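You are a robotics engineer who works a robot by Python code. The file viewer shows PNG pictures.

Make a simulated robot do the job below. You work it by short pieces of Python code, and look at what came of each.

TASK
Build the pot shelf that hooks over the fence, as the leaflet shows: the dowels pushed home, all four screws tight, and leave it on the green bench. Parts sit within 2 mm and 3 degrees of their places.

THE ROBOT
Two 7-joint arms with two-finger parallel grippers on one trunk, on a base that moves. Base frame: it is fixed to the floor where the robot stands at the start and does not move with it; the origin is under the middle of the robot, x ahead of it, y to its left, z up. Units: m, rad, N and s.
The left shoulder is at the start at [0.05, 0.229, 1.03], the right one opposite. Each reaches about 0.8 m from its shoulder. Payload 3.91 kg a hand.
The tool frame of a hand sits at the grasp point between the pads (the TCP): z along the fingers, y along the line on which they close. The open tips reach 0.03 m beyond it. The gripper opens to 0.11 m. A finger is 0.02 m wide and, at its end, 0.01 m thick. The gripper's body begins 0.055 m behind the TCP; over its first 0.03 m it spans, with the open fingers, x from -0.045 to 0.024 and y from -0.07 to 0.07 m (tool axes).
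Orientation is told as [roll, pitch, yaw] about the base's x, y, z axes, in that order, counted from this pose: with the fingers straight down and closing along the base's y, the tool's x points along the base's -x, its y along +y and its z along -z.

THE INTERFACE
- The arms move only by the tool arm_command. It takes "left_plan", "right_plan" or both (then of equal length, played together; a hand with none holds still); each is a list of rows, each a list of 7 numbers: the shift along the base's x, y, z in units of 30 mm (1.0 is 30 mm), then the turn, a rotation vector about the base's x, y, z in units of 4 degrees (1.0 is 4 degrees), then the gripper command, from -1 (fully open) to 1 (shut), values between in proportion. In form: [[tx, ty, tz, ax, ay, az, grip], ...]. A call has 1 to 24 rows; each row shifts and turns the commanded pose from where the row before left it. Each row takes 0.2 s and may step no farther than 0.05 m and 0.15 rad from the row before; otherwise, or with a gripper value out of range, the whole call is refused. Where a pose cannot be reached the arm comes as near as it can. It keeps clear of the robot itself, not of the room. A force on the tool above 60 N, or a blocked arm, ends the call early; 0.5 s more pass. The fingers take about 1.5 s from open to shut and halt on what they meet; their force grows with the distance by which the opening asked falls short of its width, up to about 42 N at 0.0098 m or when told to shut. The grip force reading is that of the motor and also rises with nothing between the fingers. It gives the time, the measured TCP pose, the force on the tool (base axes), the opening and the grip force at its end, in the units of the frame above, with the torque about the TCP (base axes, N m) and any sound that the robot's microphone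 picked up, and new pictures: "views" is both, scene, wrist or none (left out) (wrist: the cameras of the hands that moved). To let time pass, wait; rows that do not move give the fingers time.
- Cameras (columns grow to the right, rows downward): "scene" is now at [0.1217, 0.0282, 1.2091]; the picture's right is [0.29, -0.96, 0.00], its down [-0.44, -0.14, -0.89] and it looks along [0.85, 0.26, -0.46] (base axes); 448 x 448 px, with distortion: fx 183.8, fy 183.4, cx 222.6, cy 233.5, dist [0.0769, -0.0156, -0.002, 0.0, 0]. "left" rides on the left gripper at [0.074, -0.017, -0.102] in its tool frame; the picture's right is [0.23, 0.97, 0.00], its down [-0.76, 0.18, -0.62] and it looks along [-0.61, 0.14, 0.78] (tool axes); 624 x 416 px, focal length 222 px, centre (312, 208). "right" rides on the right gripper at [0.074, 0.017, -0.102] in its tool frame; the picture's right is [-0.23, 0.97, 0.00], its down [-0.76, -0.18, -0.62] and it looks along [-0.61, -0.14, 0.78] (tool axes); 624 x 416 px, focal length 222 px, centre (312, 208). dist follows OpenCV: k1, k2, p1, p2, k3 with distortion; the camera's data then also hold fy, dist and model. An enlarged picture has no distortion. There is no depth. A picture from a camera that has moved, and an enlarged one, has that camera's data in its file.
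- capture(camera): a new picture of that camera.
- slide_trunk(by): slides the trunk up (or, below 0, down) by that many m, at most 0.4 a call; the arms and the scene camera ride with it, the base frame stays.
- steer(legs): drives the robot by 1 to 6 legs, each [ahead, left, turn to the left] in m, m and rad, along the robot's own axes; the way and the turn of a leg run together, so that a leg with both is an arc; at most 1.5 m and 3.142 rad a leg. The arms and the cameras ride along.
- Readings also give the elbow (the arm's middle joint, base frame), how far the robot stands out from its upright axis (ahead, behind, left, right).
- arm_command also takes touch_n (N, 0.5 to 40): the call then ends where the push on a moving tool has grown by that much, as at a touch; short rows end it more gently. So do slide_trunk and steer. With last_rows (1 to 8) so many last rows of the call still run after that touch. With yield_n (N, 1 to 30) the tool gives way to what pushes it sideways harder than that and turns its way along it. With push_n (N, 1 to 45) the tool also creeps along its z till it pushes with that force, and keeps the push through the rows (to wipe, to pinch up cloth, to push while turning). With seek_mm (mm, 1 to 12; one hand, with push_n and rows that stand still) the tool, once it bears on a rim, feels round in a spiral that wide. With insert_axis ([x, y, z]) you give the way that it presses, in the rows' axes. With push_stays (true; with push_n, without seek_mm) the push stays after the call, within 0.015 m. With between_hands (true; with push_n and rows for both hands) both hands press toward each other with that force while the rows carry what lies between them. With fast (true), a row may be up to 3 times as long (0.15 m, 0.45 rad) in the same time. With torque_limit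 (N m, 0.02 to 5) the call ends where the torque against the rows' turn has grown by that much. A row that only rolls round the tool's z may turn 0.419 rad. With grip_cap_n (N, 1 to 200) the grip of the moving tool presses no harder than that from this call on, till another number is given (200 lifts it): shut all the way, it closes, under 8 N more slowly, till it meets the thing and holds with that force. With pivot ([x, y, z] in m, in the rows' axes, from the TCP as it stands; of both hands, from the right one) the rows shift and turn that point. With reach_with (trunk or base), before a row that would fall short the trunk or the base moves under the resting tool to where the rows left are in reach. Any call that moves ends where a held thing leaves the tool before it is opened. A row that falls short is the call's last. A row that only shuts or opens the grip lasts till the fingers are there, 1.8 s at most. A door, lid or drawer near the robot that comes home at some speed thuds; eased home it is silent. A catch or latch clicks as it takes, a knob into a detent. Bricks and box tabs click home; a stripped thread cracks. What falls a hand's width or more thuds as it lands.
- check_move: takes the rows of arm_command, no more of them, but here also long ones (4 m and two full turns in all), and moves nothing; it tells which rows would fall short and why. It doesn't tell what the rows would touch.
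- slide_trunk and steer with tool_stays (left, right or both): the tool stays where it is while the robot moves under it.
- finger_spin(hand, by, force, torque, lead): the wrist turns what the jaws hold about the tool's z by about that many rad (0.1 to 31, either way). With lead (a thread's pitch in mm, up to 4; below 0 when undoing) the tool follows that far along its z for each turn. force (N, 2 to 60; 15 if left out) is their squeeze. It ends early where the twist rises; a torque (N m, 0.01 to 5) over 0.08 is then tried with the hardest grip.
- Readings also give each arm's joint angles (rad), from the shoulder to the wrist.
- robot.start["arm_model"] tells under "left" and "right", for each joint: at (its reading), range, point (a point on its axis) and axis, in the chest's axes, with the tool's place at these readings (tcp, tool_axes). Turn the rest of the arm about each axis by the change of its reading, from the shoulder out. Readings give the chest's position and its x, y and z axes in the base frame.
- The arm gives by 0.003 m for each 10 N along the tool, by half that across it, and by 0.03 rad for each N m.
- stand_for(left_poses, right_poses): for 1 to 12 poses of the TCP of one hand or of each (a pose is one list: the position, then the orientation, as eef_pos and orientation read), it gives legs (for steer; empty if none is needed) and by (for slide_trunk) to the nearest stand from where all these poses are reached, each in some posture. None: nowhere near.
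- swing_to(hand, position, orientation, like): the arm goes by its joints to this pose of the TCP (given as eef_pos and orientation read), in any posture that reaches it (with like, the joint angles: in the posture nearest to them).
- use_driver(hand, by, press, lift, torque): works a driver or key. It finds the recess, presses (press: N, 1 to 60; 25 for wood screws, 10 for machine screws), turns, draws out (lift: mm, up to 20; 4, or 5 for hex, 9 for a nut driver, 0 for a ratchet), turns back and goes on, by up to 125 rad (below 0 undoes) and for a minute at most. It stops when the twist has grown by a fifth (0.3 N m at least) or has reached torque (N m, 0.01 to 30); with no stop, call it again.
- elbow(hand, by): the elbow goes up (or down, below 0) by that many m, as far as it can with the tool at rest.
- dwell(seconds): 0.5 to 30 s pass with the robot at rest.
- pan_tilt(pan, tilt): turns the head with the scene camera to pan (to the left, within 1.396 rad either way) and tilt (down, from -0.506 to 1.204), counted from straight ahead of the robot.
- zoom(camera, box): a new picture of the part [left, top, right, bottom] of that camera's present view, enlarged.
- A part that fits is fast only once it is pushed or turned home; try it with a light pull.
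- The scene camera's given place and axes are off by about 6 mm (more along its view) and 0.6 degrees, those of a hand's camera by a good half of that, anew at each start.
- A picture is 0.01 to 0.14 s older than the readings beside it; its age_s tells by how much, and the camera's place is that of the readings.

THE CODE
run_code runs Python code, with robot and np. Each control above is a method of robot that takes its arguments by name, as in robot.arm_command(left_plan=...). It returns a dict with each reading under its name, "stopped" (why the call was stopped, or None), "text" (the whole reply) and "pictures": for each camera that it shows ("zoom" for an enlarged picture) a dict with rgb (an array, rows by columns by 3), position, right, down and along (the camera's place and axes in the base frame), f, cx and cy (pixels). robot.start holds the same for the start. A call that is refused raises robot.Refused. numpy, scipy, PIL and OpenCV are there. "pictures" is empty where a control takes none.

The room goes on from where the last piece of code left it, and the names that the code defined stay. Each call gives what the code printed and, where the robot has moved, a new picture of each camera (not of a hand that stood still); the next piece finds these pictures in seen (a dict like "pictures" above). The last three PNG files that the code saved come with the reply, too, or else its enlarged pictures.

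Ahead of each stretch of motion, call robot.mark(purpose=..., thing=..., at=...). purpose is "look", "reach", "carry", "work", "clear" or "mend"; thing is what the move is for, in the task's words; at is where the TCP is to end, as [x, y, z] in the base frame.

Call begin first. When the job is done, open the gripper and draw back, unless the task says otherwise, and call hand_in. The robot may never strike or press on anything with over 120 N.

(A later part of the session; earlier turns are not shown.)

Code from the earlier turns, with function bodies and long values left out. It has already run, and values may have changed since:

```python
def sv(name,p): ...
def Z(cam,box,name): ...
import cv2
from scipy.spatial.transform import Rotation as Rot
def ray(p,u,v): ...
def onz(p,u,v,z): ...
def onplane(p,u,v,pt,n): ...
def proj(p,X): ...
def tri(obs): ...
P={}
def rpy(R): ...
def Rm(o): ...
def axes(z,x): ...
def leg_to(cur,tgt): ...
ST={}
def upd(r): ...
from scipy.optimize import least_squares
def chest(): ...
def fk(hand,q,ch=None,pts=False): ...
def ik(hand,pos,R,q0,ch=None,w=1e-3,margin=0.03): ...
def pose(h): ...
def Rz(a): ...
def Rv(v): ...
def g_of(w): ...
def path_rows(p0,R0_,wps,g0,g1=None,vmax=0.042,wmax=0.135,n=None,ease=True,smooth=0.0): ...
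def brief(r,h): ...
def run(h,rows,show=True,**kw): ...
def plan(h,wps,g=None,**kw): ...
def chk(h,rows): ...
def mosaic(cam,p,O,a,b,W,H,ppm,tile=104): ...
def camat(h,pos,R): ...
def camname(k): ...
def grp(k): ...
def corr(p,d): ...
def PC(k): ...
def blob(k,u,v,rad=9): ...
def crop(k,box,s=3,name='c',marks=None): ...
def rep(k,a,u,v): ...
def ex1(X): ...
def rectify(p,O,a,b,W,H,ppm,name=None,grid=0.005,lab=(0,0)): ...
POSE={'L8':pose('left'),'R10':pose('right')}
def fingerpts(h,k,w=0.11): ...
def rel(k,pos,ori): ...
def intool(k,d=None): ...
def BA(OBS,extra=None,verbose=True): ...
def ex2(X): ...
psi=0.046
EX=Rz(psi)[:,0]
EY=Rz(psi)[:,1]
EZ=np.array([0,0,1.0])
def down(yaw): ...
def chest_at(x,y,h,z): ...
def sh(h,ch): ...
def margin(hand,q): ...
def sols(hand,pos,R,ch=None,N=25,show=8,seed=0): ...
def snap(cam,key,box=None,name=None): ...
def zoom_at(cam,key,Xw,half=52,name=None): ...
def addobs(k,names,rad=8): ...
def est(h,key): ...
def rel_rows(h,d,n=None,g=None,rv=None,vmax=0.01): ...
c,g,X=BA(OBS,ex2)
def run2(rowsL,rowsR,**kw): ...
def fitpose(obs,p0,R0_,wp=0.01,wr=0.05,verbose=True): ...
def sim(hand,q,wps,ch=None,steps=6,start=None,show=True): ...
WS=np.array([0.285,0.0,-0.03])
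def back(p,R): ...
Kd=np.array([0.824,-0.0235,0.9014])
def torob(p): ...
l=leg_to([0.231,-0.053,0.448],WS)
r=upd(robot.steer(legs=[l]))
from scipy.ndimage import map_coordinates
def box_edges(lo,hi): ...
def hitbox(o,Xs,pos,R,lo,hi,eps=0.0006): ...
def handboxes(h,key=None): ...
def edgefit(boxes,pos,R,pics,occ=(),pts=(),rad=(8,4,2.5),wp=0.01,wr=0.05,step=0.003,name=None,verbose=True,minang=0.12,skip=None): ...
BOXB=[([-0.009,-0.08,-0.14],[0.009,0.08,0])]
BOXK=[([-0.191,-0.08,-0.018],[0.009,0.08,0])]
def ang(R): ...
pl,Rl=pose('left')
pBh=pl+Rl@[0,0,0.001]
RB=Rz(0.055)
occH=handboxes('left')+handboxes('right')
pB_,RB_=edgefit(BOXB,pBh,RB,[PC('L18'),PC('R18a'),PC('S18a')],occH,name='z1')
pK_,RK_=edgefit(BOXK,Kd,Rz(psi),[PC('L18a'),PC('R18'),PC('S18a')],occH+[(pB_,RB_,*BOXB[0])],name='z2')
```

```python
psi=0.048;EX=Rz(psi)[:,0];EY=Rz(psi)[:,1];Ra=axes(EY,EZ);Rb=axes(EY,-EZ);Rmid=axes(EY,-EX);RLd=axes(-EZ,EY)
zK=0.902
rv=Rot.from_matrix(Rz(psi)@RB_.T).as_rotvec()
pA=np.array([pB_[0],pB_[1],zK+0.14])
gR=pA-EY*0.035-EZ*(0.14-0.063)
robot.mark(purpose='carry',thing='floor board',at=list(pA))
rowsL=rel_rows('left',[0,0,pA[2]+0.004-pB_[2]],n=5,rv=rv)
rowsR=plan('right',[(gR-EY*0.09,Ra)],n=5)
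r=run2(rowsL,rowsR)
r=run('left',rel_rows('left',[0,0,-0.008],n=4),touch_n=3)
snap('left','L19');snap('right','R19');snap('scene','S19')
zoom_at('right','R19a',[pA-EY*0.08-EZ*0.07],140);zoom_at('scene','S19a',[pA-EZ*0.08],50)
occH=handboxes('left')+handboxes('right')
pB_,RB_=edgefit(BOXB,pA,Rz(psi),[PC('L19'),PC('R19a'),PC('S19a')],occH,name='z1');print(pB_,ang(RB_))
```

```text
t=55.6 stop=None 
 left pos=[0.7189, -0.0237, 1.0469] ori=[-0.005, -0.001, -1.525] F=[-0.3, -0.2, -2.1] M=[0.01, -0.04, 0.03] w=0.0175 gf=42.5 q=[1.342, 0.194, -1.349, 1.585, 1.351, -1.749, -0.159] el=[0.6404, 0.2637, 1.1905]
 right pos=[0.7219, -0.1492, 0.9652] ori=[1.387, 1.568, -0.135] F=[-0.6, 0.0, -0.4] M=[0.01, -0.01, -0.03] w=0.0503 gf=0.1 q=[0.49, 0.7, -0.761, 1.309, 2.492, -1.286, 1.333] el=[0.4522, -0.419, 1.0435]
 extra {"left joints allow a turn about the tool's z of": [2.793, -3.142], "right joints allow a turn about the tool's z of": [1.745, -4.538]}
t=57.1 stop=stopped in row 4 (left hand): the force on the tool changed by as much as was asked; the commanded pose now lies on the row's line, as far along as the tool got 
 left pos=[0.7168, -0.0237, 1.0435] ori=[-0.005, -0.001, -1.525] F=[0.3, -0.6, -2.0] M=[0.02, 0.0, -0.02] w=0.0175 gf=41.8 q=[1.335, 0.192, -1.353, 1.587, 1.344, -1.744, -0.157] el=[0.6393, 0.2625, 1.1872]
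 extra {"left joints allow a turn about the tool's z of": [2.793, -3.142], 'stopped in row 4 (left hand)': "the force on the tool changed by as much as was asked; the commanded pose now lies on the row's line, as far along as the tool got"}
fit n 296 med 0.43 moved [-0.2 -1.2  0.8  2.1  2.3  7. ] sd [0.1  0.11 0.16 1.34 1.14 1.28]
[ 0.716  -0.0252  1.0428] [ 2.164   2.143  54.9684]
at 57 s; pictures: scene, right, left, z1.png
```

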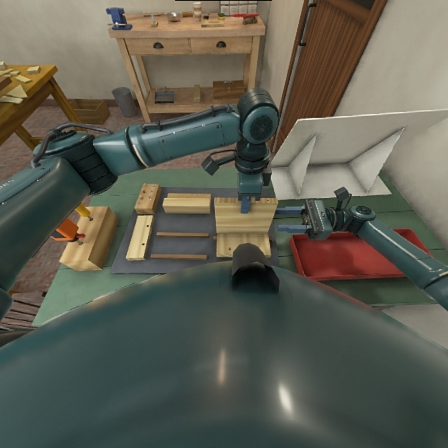

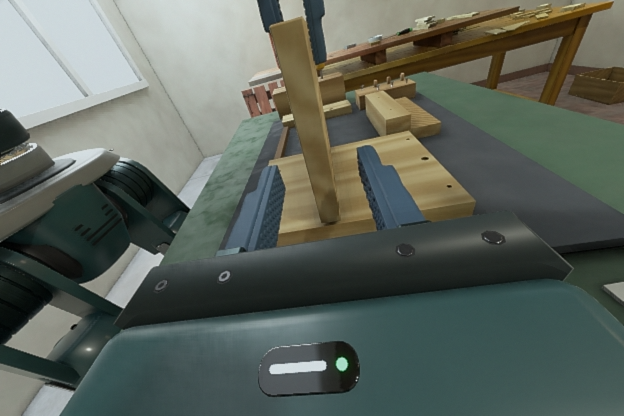

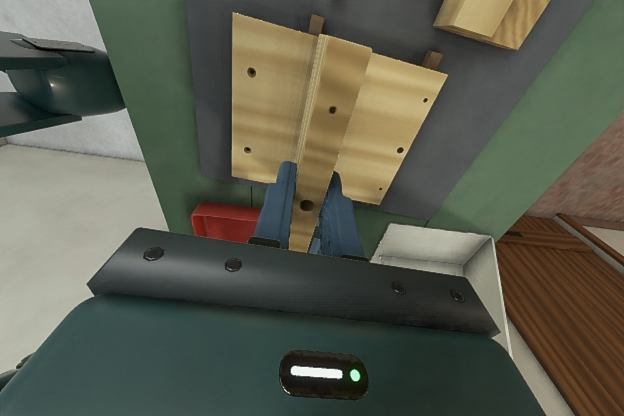

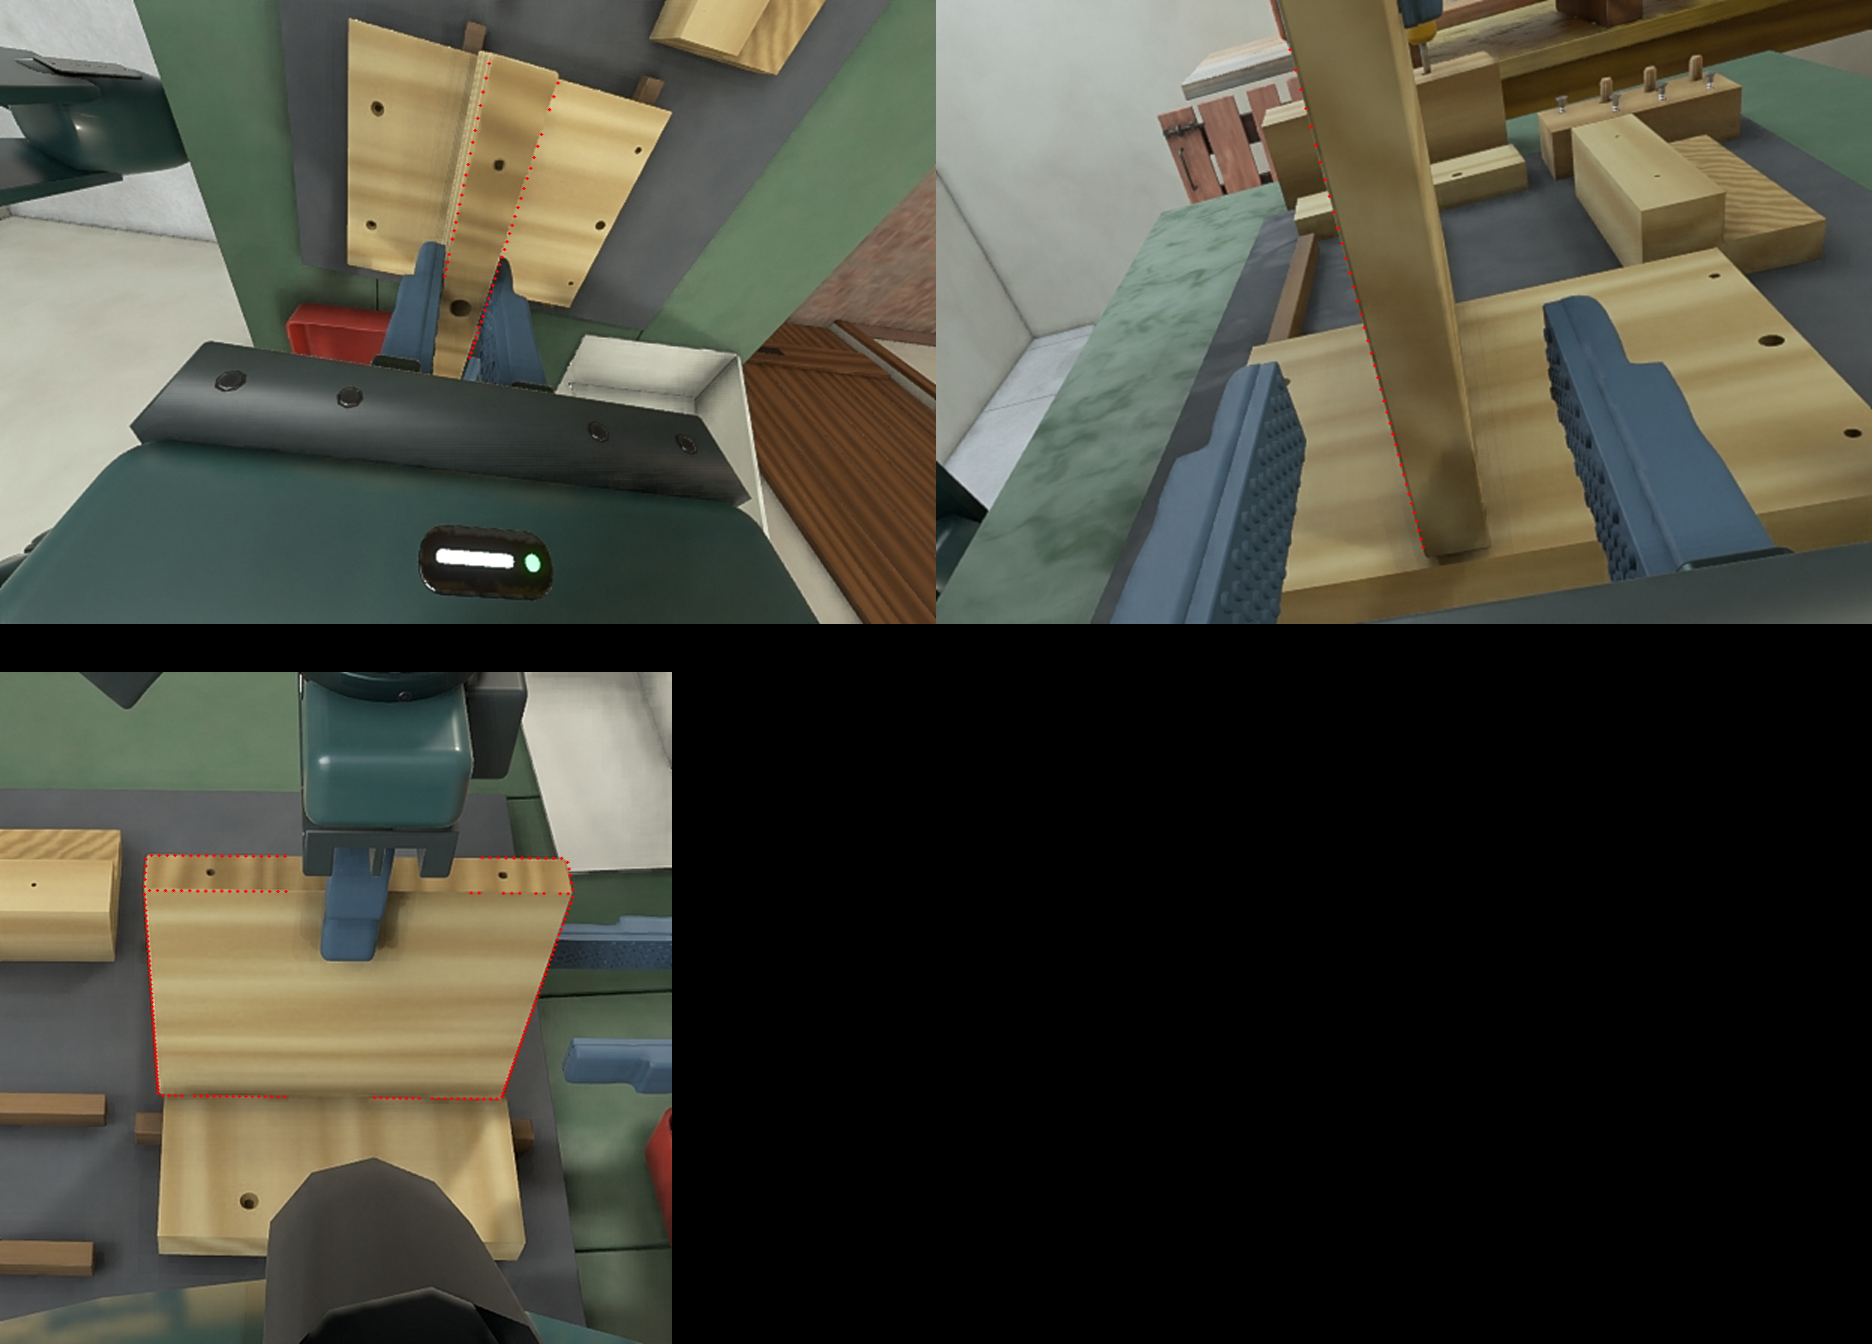

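```python
def meas(h,key):
    a,Ra_=pose(h);b,Rb_=est(h,key);return (a+b)/2,Rot.from_matrix(np.array([Ra_,Rb_])).mean().as_matrix()
pr,Rr=meas('right','R19')
gR=pB_-EY*0.035;gR[2]=zK+0.063
robot.mark(purpose='reach',thing='floor board',at=list(gR))
rowsR=path_rows(pr,Rr,[(gR,Ra)],g_of(0.04),vmax=0.025)
rowsL=rel_rows('left',[0,0,-0.001],n=1)
r=run2(rowsL,rowsR)
r=run('right',[[0,0,0,0,0,0,1.0]]);brief(r,'left')
```

```text
t=58.4 stop=None 
 left pos=[0.7173, -0.0226, 1.0439] ori=[-0.005, 0.0, -1.525] F=[-0.5, -1.4, 1.5] M=[0.07, 0.0, -0.04] w=0.0175 gf=41.8 q=[1.335, 0.194, -1.354, 1.588, 1.342, -1.744, -0.157] el=[0.6401, 0.2621, 1.1859]
 right pos=[0.7183, -0.0592, 0.9638] ori=[1.394, 1.566, -0.126] F=[0.0, -0.6, 0.2] M=[0.06, 0.01, 0.0] w=0.0405 gf=0.0 q=[0.496, 0.564, -0.82, 1.396, 2.389, -1.096, 1.4] el=[0.4657, -0.3876, 1.0227]
 extra {"left joints allow a turn about the tool's z of": [2.793, -3.142], "right joints allow a turn about the tool's z of": [1.745, -4.538]}
t=59.2 stop=None 
 right pos=[0.7184, -0.0592, 0.9636] ori=[-1.235, 1.569, -2.757] F=[-0.1, 0.8, -0.5] M=[-0.05, 0.02, -0.06] w=0.0176 gf=42.0 q=[0.497, 0.564, -0.82, 1.395, 2.389, -1.096, 1.405] el=[0.4687, -0.3861, 1.0243]
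 extra {'left_mean force': [0.58, -1.1, 2.16], 'right_mean force': [-0.52, 0.12, 0.09], "right joints allow a turn about the tool's z of": [1.745, -4.538]}
t=59.2 stop=None 
 left pos=[0.7175, -0.0224, 1.0439] ori=[-0.005, 0.001, -1.522] F=[-0.5, -2.0, 1.7] M=[0.06, -0.07, 0.11] w=0.0175 gf=41.8 q=[1.335, 0.194, -1.354, 1.59, 1.342, -1.744, -0.154] el=[0.6401, 0.2621, 1.1859]
 extra {'left_mean force': [0.58, -1.1, 2.16], 'right_mean force': [-0.52, 0.12, 0.09], "right joints allow a turn about the tool's z of": [1.745, -4.538]}
at 59 s; pictures: scene, right
```

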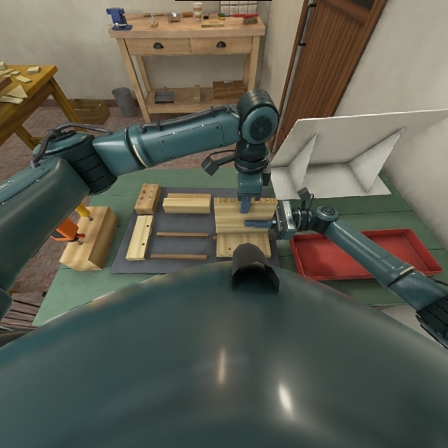

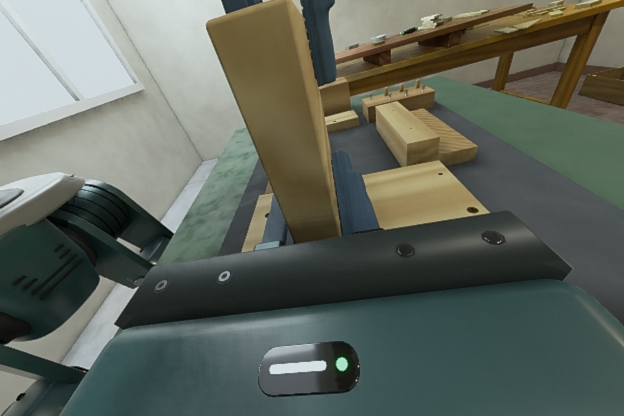

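```python
robot.mark(purpose='reach',thing='dowel',at=[0.8318,0.3319,0.936])
r=run('left',[[0,0,0,0,0,0,g_of(0.032)]],show=False)
p0,_=pose('left')
rows=plan('left',[(p0+[0,0.008,0.048],RLd),([0.75,0.11,1.095],RLd),([0.825,0.31,1.01],RLd),([0.8318,0.3319,0.962],RLd)],vmax=0.038)
for k,x in enumerate(rows): x[6]=g_of(0.032) if k<3 else g_of(0.018)
r=run('left',rows)
snap('left','L20');snap('right','R20');snap('scene','S20')
zoom_at('left','L20a',[X['d1']],52,'z1');zoom_at('scene','S20a',[X['d1']],38,'z2');zoom_at('right','R20a',[X['d1']],52,'z3')
for k in('L20a','S20a','R20a'): print(proj(PC(k),X['d1']))
```

```text
t=63.5 stop=None 
 left pos=[0.832, 0.3301, 0.9606] ori=[-0.003, 0.0, -1.522] F=[0.0, 0.2, 0.5] M=[-0.01, 0.01, 0.0] w=0.0179 gf=0.1 q=[1.243, 0.834, -1.365, 1.272, 1.374, -1.47, -1.079] el=[0.5555, 0.4409, 1.1834]
 extra {"left joints allow a turn about the tool's z of": [1.92, -4.189]}
[[310.1516 209.8107]]
[[222.0471 221.5865]]
[[311.6211 209.5368]]
at 63 s; pictures: scene, right, left, z1.png, z2.png, z3.png
```

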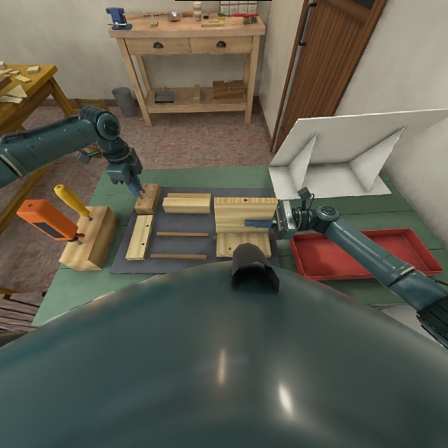

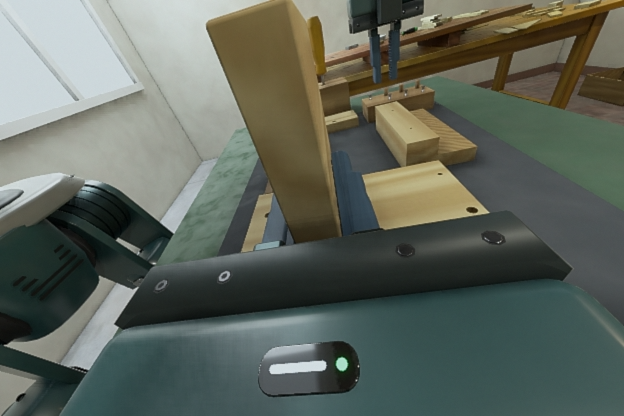

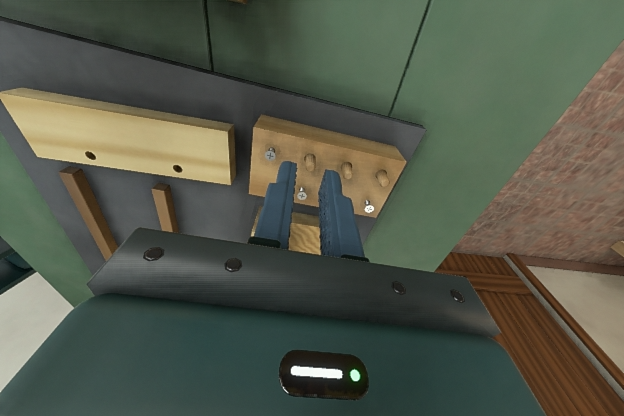

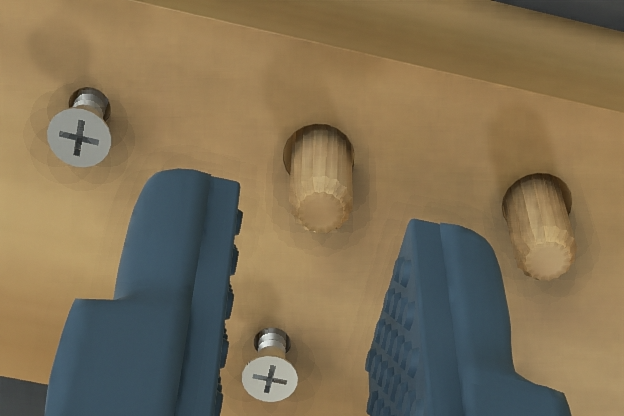

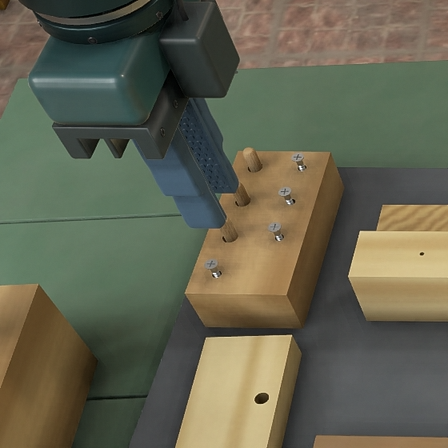

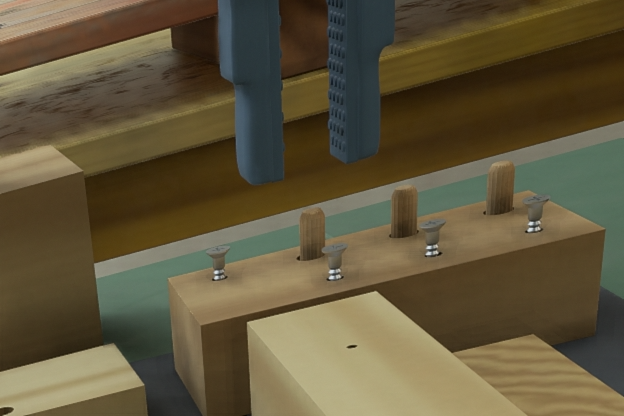

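```python
pl,Rl=est('left','L20a')
top=onz(PC('L20a'),322,212,0.916);hole=onz(PC('L20a'),318.5,155,0.903)
print(top,hole,pl,tri([(PC('L20a'),322,212),(PC('R20a'),312.5,210)]))
print('s1',tri([(PC('L20a'),79,137),(PC('R20a'),218,251),(PC('S20a'),212,265)]),'s2',tri([(PC('L20a'),270,379),(PC('R20a'),335,247),(PC('S20a'),276,228)]))
print(onz(PC('L20a'),79,137,0.9115),onz(PC('L20a'),89,104,0.903),onz(PC('L20a'),270,379,0.9115),onz(PC('L20a'),272,343,0.903))
```

```text
[0.8331 0.3329 0.916 ] [0.8323 0.334  0.903 ] [0.8317 0.3317 0.959 ] (array([0.8326, 0.3328, 0.9154]), [0.0006, 0.0006])
s1 (array([0.802 , 0.3315, 0.9099]), [0.0005, 0.0008, 0.0003]) s2 (array([0.8334, 0.3026, 0.9104]), [0.0006, 0.0008, 0.0005])
[0.8026 0.3324 0.9115] [0.8026 0.3329 0.903 ] [0.8338 0.3038 0.9115] [0.8338 0.304  0.903 ]
at 63 s; pictures: none, as the robot has not moved
```

```python
pl,Rl=meas('left','L20a')
d=np.array([top[0]-0.8317-0.0002,top[1]-0.3317+0.0002,0.9362-pl[2]]);print(d)
r=run('left',rel_rows('left',d,n=3)+[[0,0,0,0,0,0,1.0]])
snap('left','L21');zoom_at('left','L21a',[top],52,'z1')
robot.mark(purpose='carry',thing='dowel',at=list(pB_+[0,0,0.05]))
r=run('left',rel_rows('left',[0,0,0.03],n=4))
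snap('left','L22');snap('right','R22');pl,Rl=pose('left');tip=pl+Rl@[0,0,0.045]
zoom_at('left','L22a',[tip],52,'z2');zoom_at('right','R22a',[tip],52,'z3');zoom_at('scene','S22a',[tip],38)
```

```text
[ 0.0012  0.0014 -0.0236]
t=65.2 stop=None 
 left pos=[0.8327, 0.3318, 0.9367] ori=[0.0, 0.001, -1.521] F=[0.0, -0.8, 0.1] M=[0.0, -0.02, -0.02] w=0.0061 gf=42.3 q=[1.204, 0.813, -1.37, 1.232, 1.356, -1.424, -1.094] el=[0.555, 0.4369, 1.1753]
 extra {"left joints allow a turn about the tool's z of": [1.92, -4.189]}
t=66.4 stop=None 
 left pos=[0.832, 0.3328, 0.9653] ori=[0.0, 0.001, -1.521] F=[0.0, 0.4, 0.2] M=[0.01, -0.05, 0.01] w=0.0061 gf=42.0 q=[1.244, 0.836, -1.349, 1.267, 1.37, -1.485, -1.087] el=[0.5553, 0.4424, 1.1828]
 extra {"left joints allow a turn about the tool's z of": [1.92, -4.189]}
at 66 s; pictures: scene, right, left, z1.png, z2.png, z3.png
```

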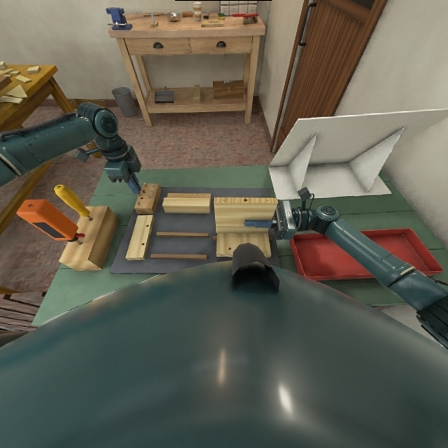

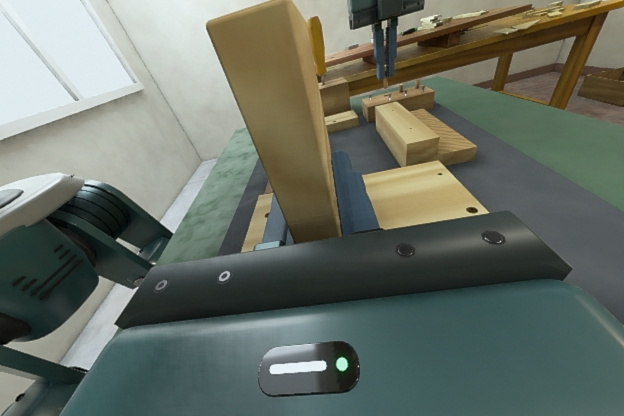

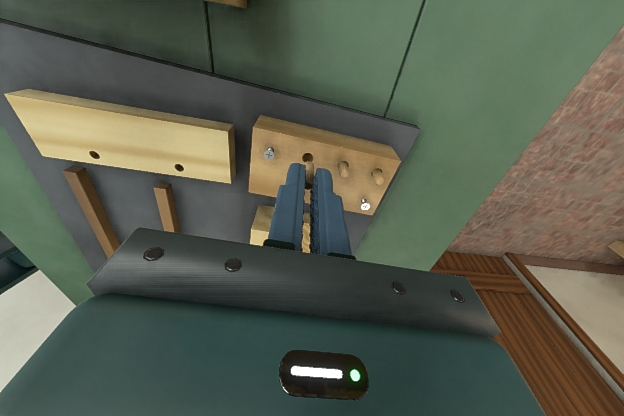

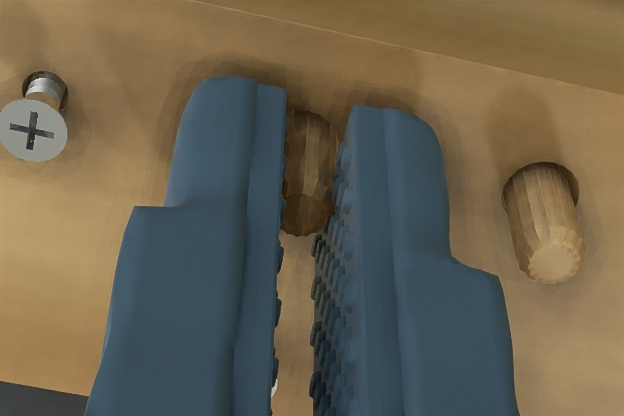

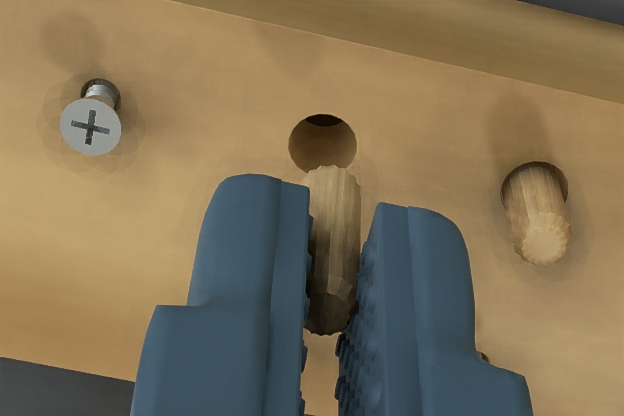

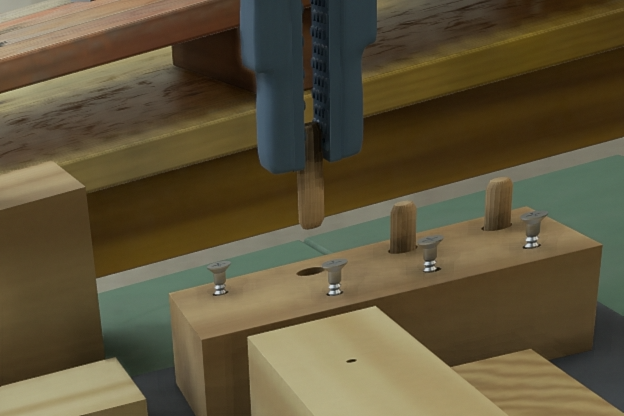

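```python
p0,_=pose('left')
hov=np.array([pB_[0],pB_[1],1.042+0.051+0.007])
rows=plan('left',[([0.80,0.24,1.09],RLd),(hov+[0.01,0.09,0.022],RLd),(hov+[0,0,0.012],RLd),(hov,RLd)],vmax=0.038)
r=run('left',rows)
snap('left','L23');snap('right','R23');snap('scene','S23');pl,Rl=pose('left');tip=pl+Rl@[0,0,0.051]
zoom_at('left','L23a',[tip],52,'z1');zoom_at('scene','S23a',[tip],38,'z2');zoom_at('right','R23a',[tip],80,'z3');zoom_at('scene','S23b',[tip-EZ*0.07],55)
```

```text
t=69.5 stop=None 
 left pos=[0.7169, -0.0249, 1.1013] ori=[0.003, -0.003, -1.529] F=[-0.2, 0.4, 0.4] M=[0.03, 0.01, -0.07] w=0.0061 gf=41.9 q=[1.518, 0.201, -1.4, 1.587, 1.52, -1.728, -0.133] el=[0.6467, 0.2637, 1.2444]
 extra {"left joints allow a turn about the tool's z of": [2.793, -3.142]}
at 69 s; pictures: scene, right, left, z1.png, z2.png, z3.png
```

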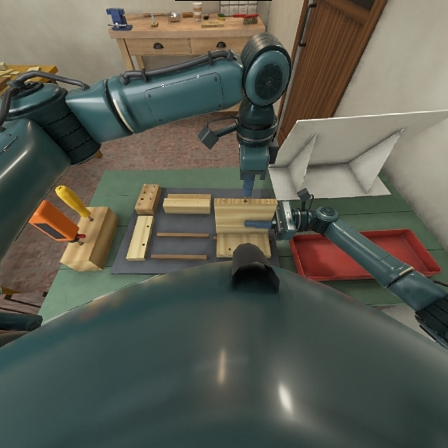

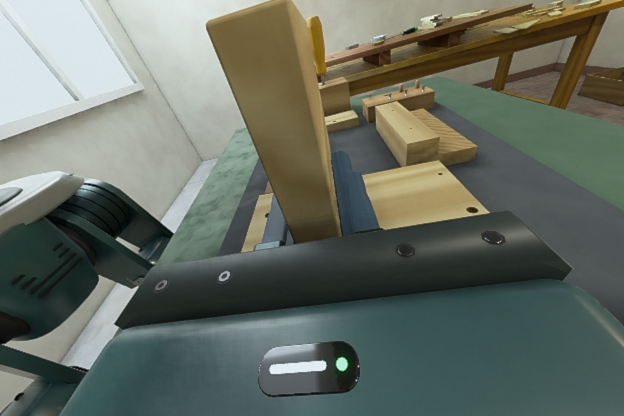

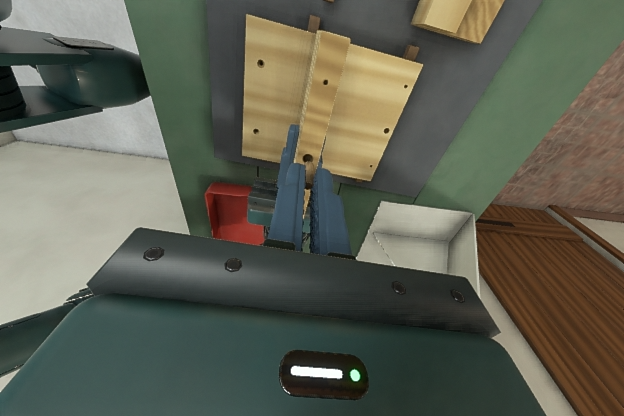

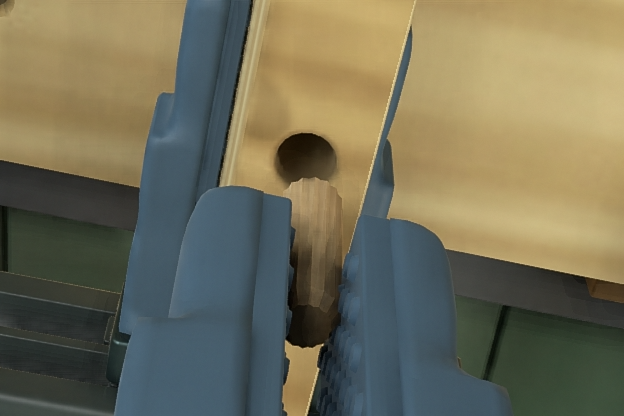

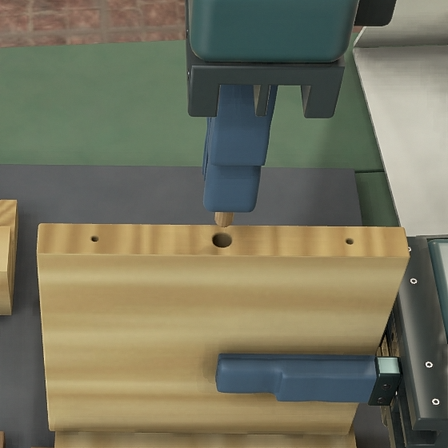

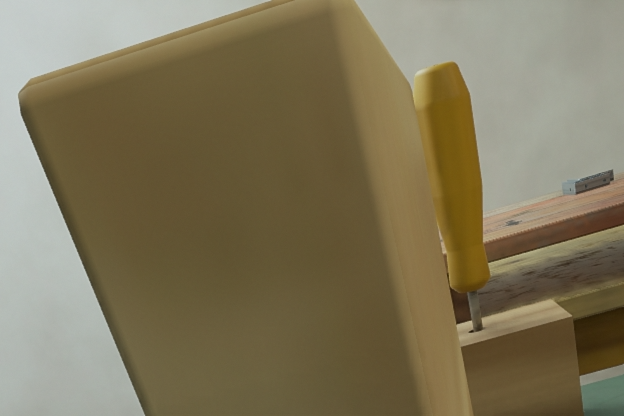

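```python
def axis_overlay(k,hole_uv,zh,h0,h1,s=4,half=70,r=0.004,axis=EZ):
    p=PC(k);H=onz(p,*hole_uv,zh);u0,v0=int(hole_uv[0]),int(hole_uv[1])
    l=max(0,u0-half);t=max(0,v0-half);im=crop(k,(l,t,min(P[k]['rgb'].shape[1],u0+half),min(P[k]['rgb'].shape[0],v0+int(half*1.6))),s,None)
    a=np.cross(axis,[0,1,0]);a/=np.linalg.norm(a);b=np.cross(axis,a)
    for hh,col in[(0,(0,255,0)),(h0,(255,0,255)),(h1,(0,200,255))]:
        th=np.linspace(0,2*np.pi,25);C=H+axis*hh+r*(np.cos(th)[:,None]*a+np.sin(th)[:,None]*b)
        for u,v in proj(p,C): cv2.circle(im,(int((u-l+0.5)*s),int((v-t+0.5)*s)),1,col,-1)
    return im,H
def hcat(ims): 
    H=max(i.shape[0] for i in ims);return np.hstack([np.pad(i,((0,H-i.shape[0]),(0,4),(0,0))) for i in ims])
i1,H1=axis_overlay('L23a',(306,158.5),1.0425,0.0095,0.03,s=3,half=120)
hu=blob('S23a',222,240,13);i2,H2=axis_overlay('S23a',hu,1.0425,0.0095,0.02,s=8,half=40)
sv('z1',hcat([i1,i2]));print(H1,H2,hu,est('left','L23a')[0])
```

```text
[ 0.7158 -0.0225  1.0425] [ 0.7154 -0.0245  1.0425] (np.float64(221.26050420168067), np.float64(239.89915966386553)) [ 0.7165 -0.0238  1.0996]
at 69 s; pictures: z1.png
```

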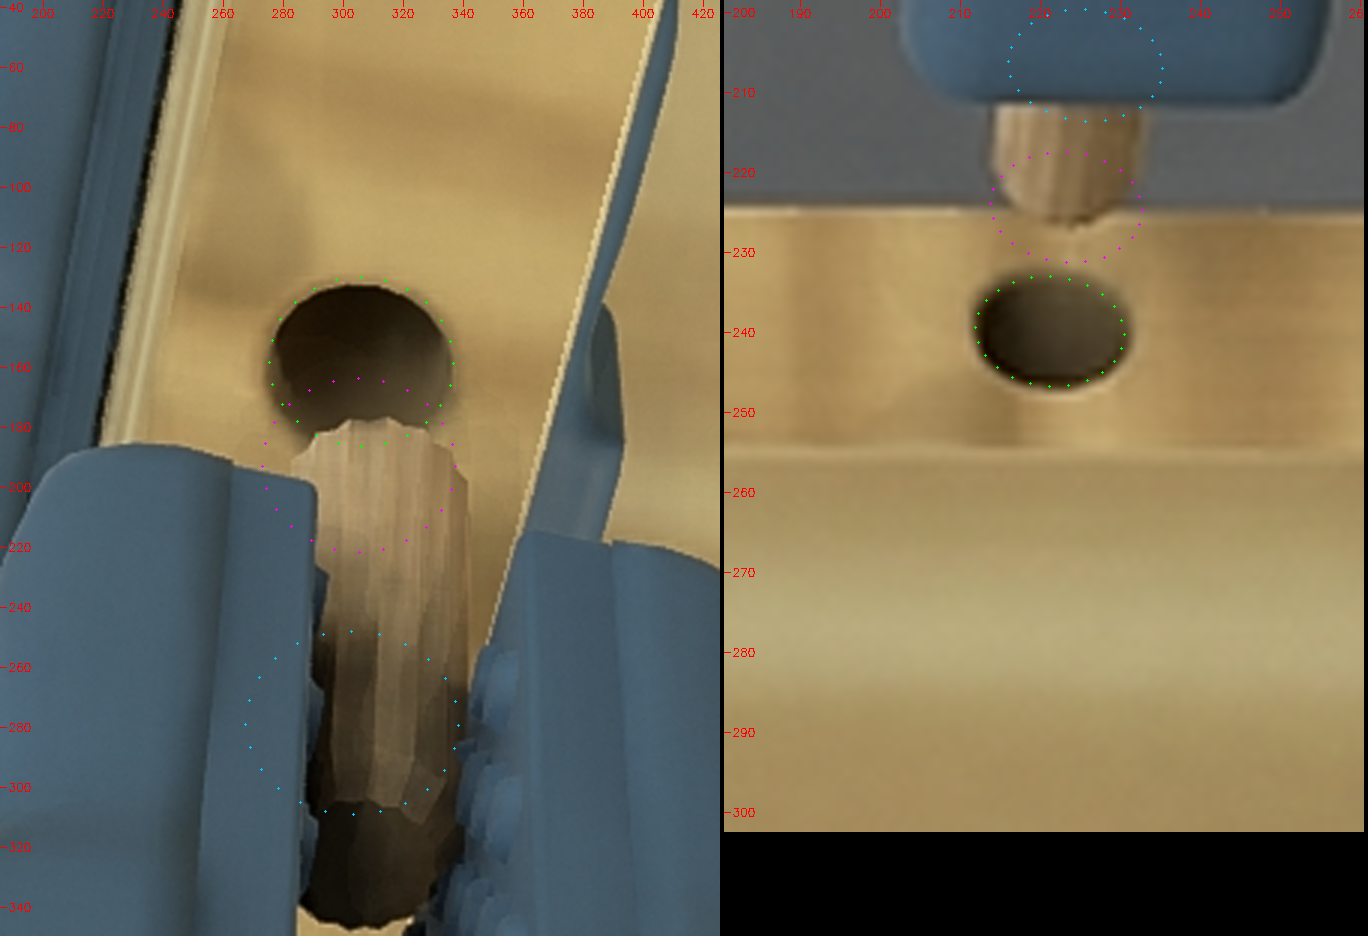

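```python
robot.mark(purpose='work',thing='dowel',at=[0.716,-0.025,1.075])
rows=rel_rows('left',[-0.0006,0,-0.008],n=2)+rel_rows('left',[0,0,-0.02],n=8)
r=run('left',rows,touch_n=10);brief(r,'right')
snap('left','L24');zoom_at('left','L24a',[H1],52,'z1');zoom_at('scene','S24a',[H1],38,'z2');
```

```text
t=71.8 stop=stopped in row 9 (left hand): the force on the tool changed by as much as was asked; the commanded pose now lies on the row's line, as far along as the tool got 
 left pos=[0.7171, -0.0251, 1.0854] ori=[0.003, -0.005, -1.529] F=[-0.6, 0.2, -2.6] M=[0.02, -0.04, 0.0] w=0.0061 gf=42.2 q=[1.489, 0.202, -1.415, 1.593, 1.492, -1.707, -0.133] el=[0.6452, 0.2618, 1.2322]
 extra {"left joints allow a turn about the tool's z of": [2.793, -3.142], 'stopped in row 9 (left hand)': "the force on the tool changed by as much as was asked; the commanded pose now lies on the row's line, as far along as the tool got"}
t=71.8 stop=stopped in row 9 (left hand): the force on the tool changed by as much as was asked; the commanded pose now lies on the row's line, as far along as the tool got 
 right pos=[0.7183, -0.0594, 0.9636] ori=[-0.905, 1.571, -2.426] F=[-0.2, -0.1, 1.1] M=[0.01, -0.01, -0.01] w=0.0176 gf=42.2 q=[0.492, 0.56, -0.817, 1.389, 2.388, -1.1, 1.4] el=[0.4672, -0.3851, 1.0228]
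 extra {"left joints allow a turn about the tool's z of": [2.793, -3.142], 'stopped in row 9 (left hand)': "the force on the tool changed by as much as was asked; the commanded pose now lies on the row's line, as far along as the tool got"}
at 72 s; pictures: scene, right, left, z1.png, z2.png
```

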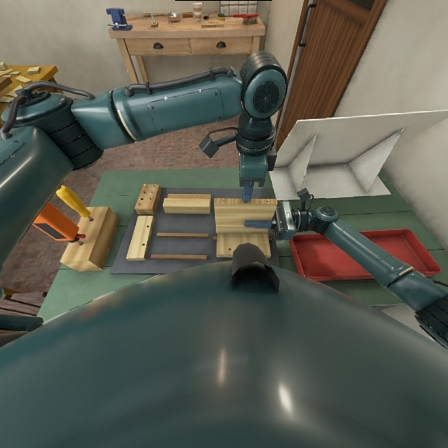

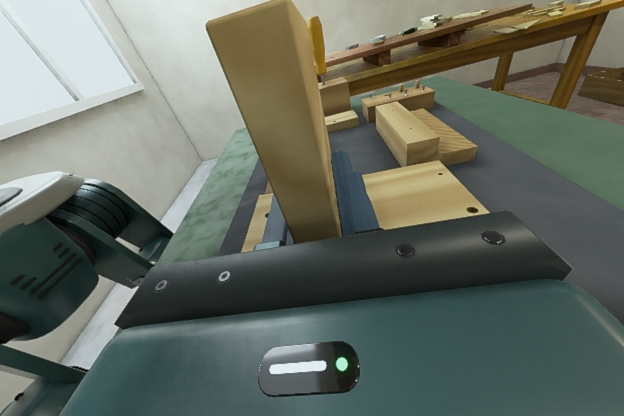

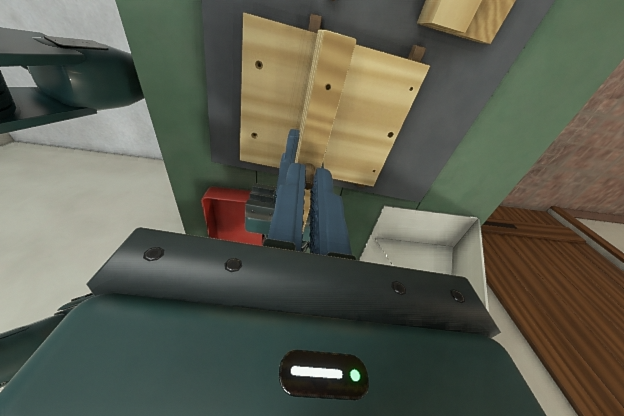

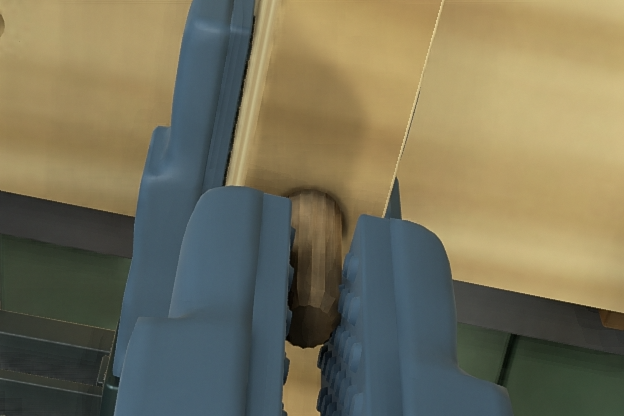

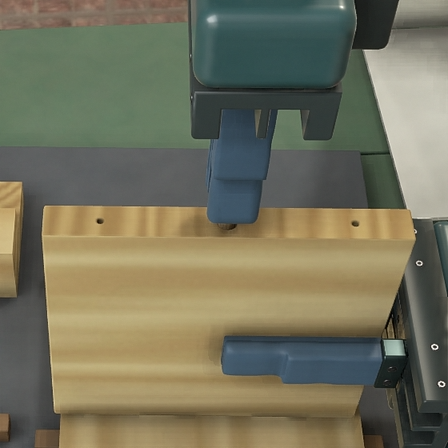

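```python
r=run('left',[[0,0,0,0,0,0,1.0]]*6,push_n=25);print(r['text'][-600:])
snap('left','L25');zoom_at('left','L25a',[H1],52,'z1');zoom_at('scene','S25a',[H1],38,'z2');
```

```text
t=73.3 stop=None 
 left pos=[0.7166, -0.0247, 1.0775] ori=[0.007, -0.004, -1.529] F=[-0.7, 4.5, 20.8] M=[0.07, 0.08, -0.02] w=0.0061 gf=42.0 q=[1.475, 0.201, -1.422, 1.592, 1.475, -1.696, -0.133] el=[0.6449, 0.2643, 1.2284]
 extra {'left_mean force': [-0.36, 4.69, 16.39], 'right_mean force': [1.85, -1.13, -0.06], "left joints allow a turn about the tool's z of": [2.793, -3.142]}
1, -0.3]
right_mean force: [1.85, -1.13, -0.06]
right_moment: [0.07, -0.02, -0.01]
right_width: 0.0176
right_finger_force: 42.3
right_joint angles: [0.494, 0.559, -0.817, 1.384, 2.388, -1.103, 1.398]
right_elbow: [0.4647, -0.3856, 1.0274]
left joints allow a turn about the tool's z of: [2.793, -3.142]
trunk travel left (down, up): [-0.477, 0.026]
robot x, y, heading: [0.2843, -0.0024, -0.021]
stands out: [0.499, 0.295, 0.328, 0.455]
chest position: [0.2819, -0.0002, 1.2557]
chest axes: [[0.9998, -0.0181, 0.0012], [0.0181, 0.9998, -0.0004], [-0.0012, 0.0004, 1.0]]
head pan, tilt: [0.099, 1.002]
at 73 s; pictures: scene, right, left, z1.png, z2.png
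```

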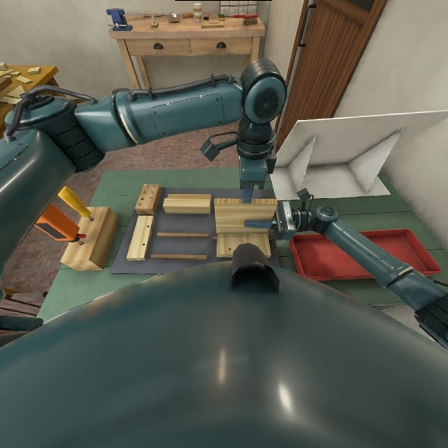

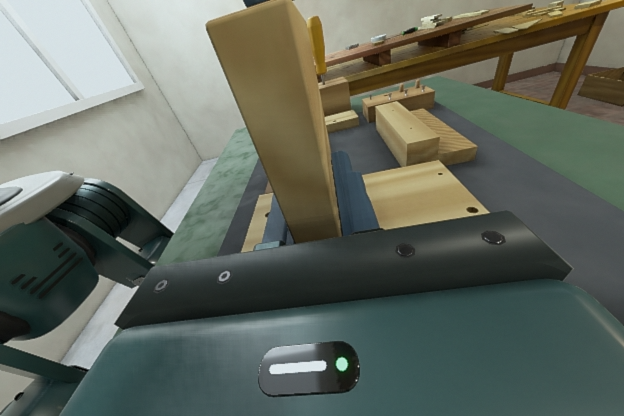

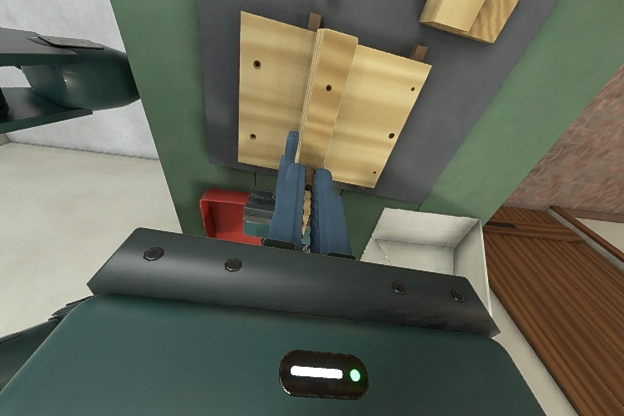

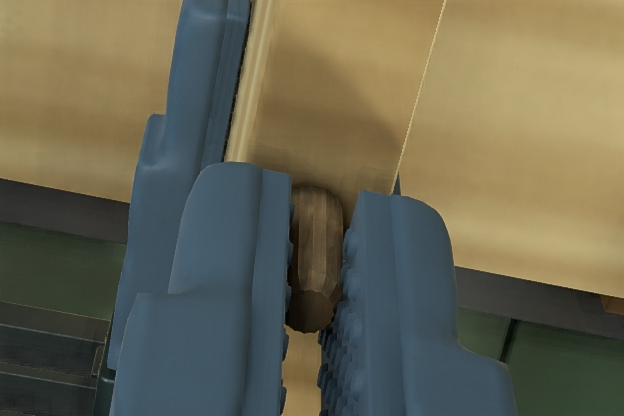

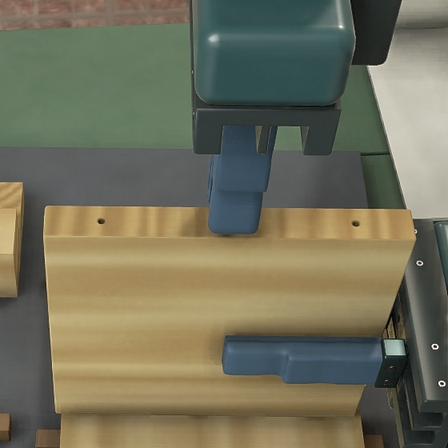

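```python
r=run('left',[[0,0,0,0,0,0,1.0]]*7,push_n=38)
snap('left','L26');zoom_at('left','L26a',[H1],52,'z1');zoom_at('scene','S26a',[H1],38,'z2');
```

```text
t=74.9 stop=None 
 left pos=[0.7159, -0.0277, 1.0715] ori=[0.006, -0.007, -1.53] F=[-1.4, 4.8, 37.7] M=[0.19, 0.22, 0.07] w=0.0061 gf=41.9 q=[1.463, 0.199, -1.428, 1.587, 1.463, -1.688, -0.136] el=[0.646, 0.2639, 1.2223]
 extra {'left_mean force': [-0.65, 3.89, 31.78], 'right_mean force': [3.24, -1.2, 0.02], "left joints allow a turn about the tool's z of": [2.793, -3.142]}
at 75 s; pictures: scene, right, left, z1.png, z2.png
```

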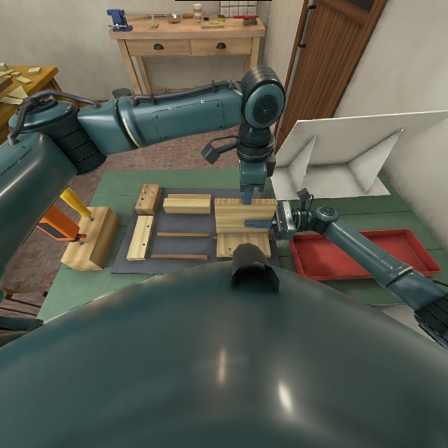

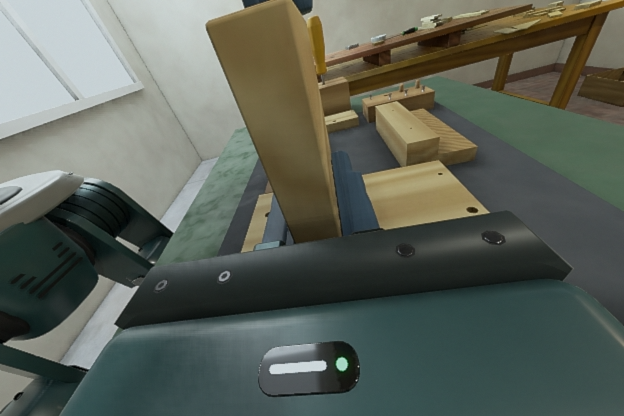

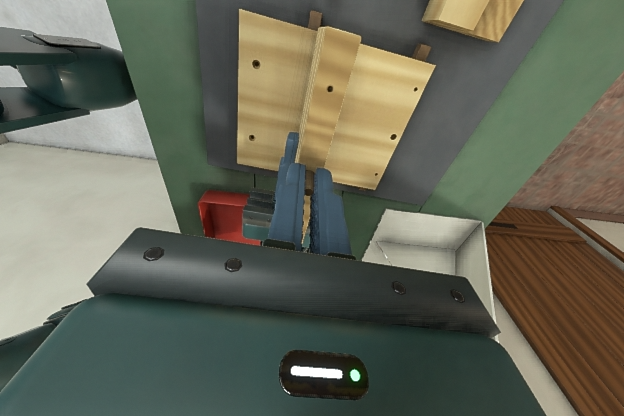

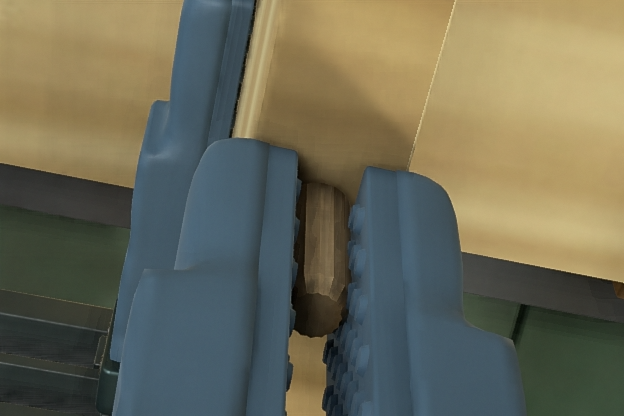

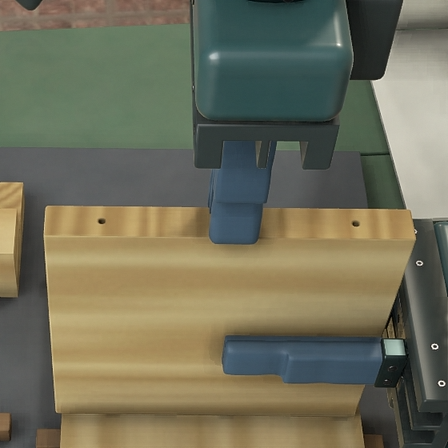

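```python
def height_on_axis(k,base,uv,axis=EZ):
    o,d=ray(PC(k),*uv);A=np.stack([axis,-d],1);t=np.linalg.lstsq(A,o-base,rcond=None)[0];return t[0],np.linalg.norm(base+axis*t[0]-o-d*t[1])
for k,hu,tu in[('L24a',(316,215),(310,326)),('L25a',(317,212),(310,311)),('L26a',(324,210),(319,315))]:
    Hh=onz(PC(k),*hu,1.0415);print(k,Hh,height_on_axis(k,Hh,tu))
print(onplane(PC('R22a'),311,122,[0.832,0.3328,0],[0,1,0]),onplane(PC('R22a'),311,226,[0.832,0.3328,0],[0,1,0]))
sv('z1',hcat([crop(k,(250,150,390,370),4,None) for k in('L24a','L25a','L26a')]))
```

```text
L24a [ 0.7169 -0.0237  1.0415] (np.float64(0.024457901875329317), np.float64(0.0004716582852469139))
L25a [ 0.7168 -0.0236  1.0415] (np.float64(0.020964573530432875), np.float64(0.0006860087950250757))
L26a [ 0.7174 -0.0231  1.0415] (np.float64(0.020658017228797086), np.float64(0.0004883704098479314))
[0.8322 0.3328 0.9452] [0.8316 0.3328 0.9152]
at 75 s; pictures: z1.png
```

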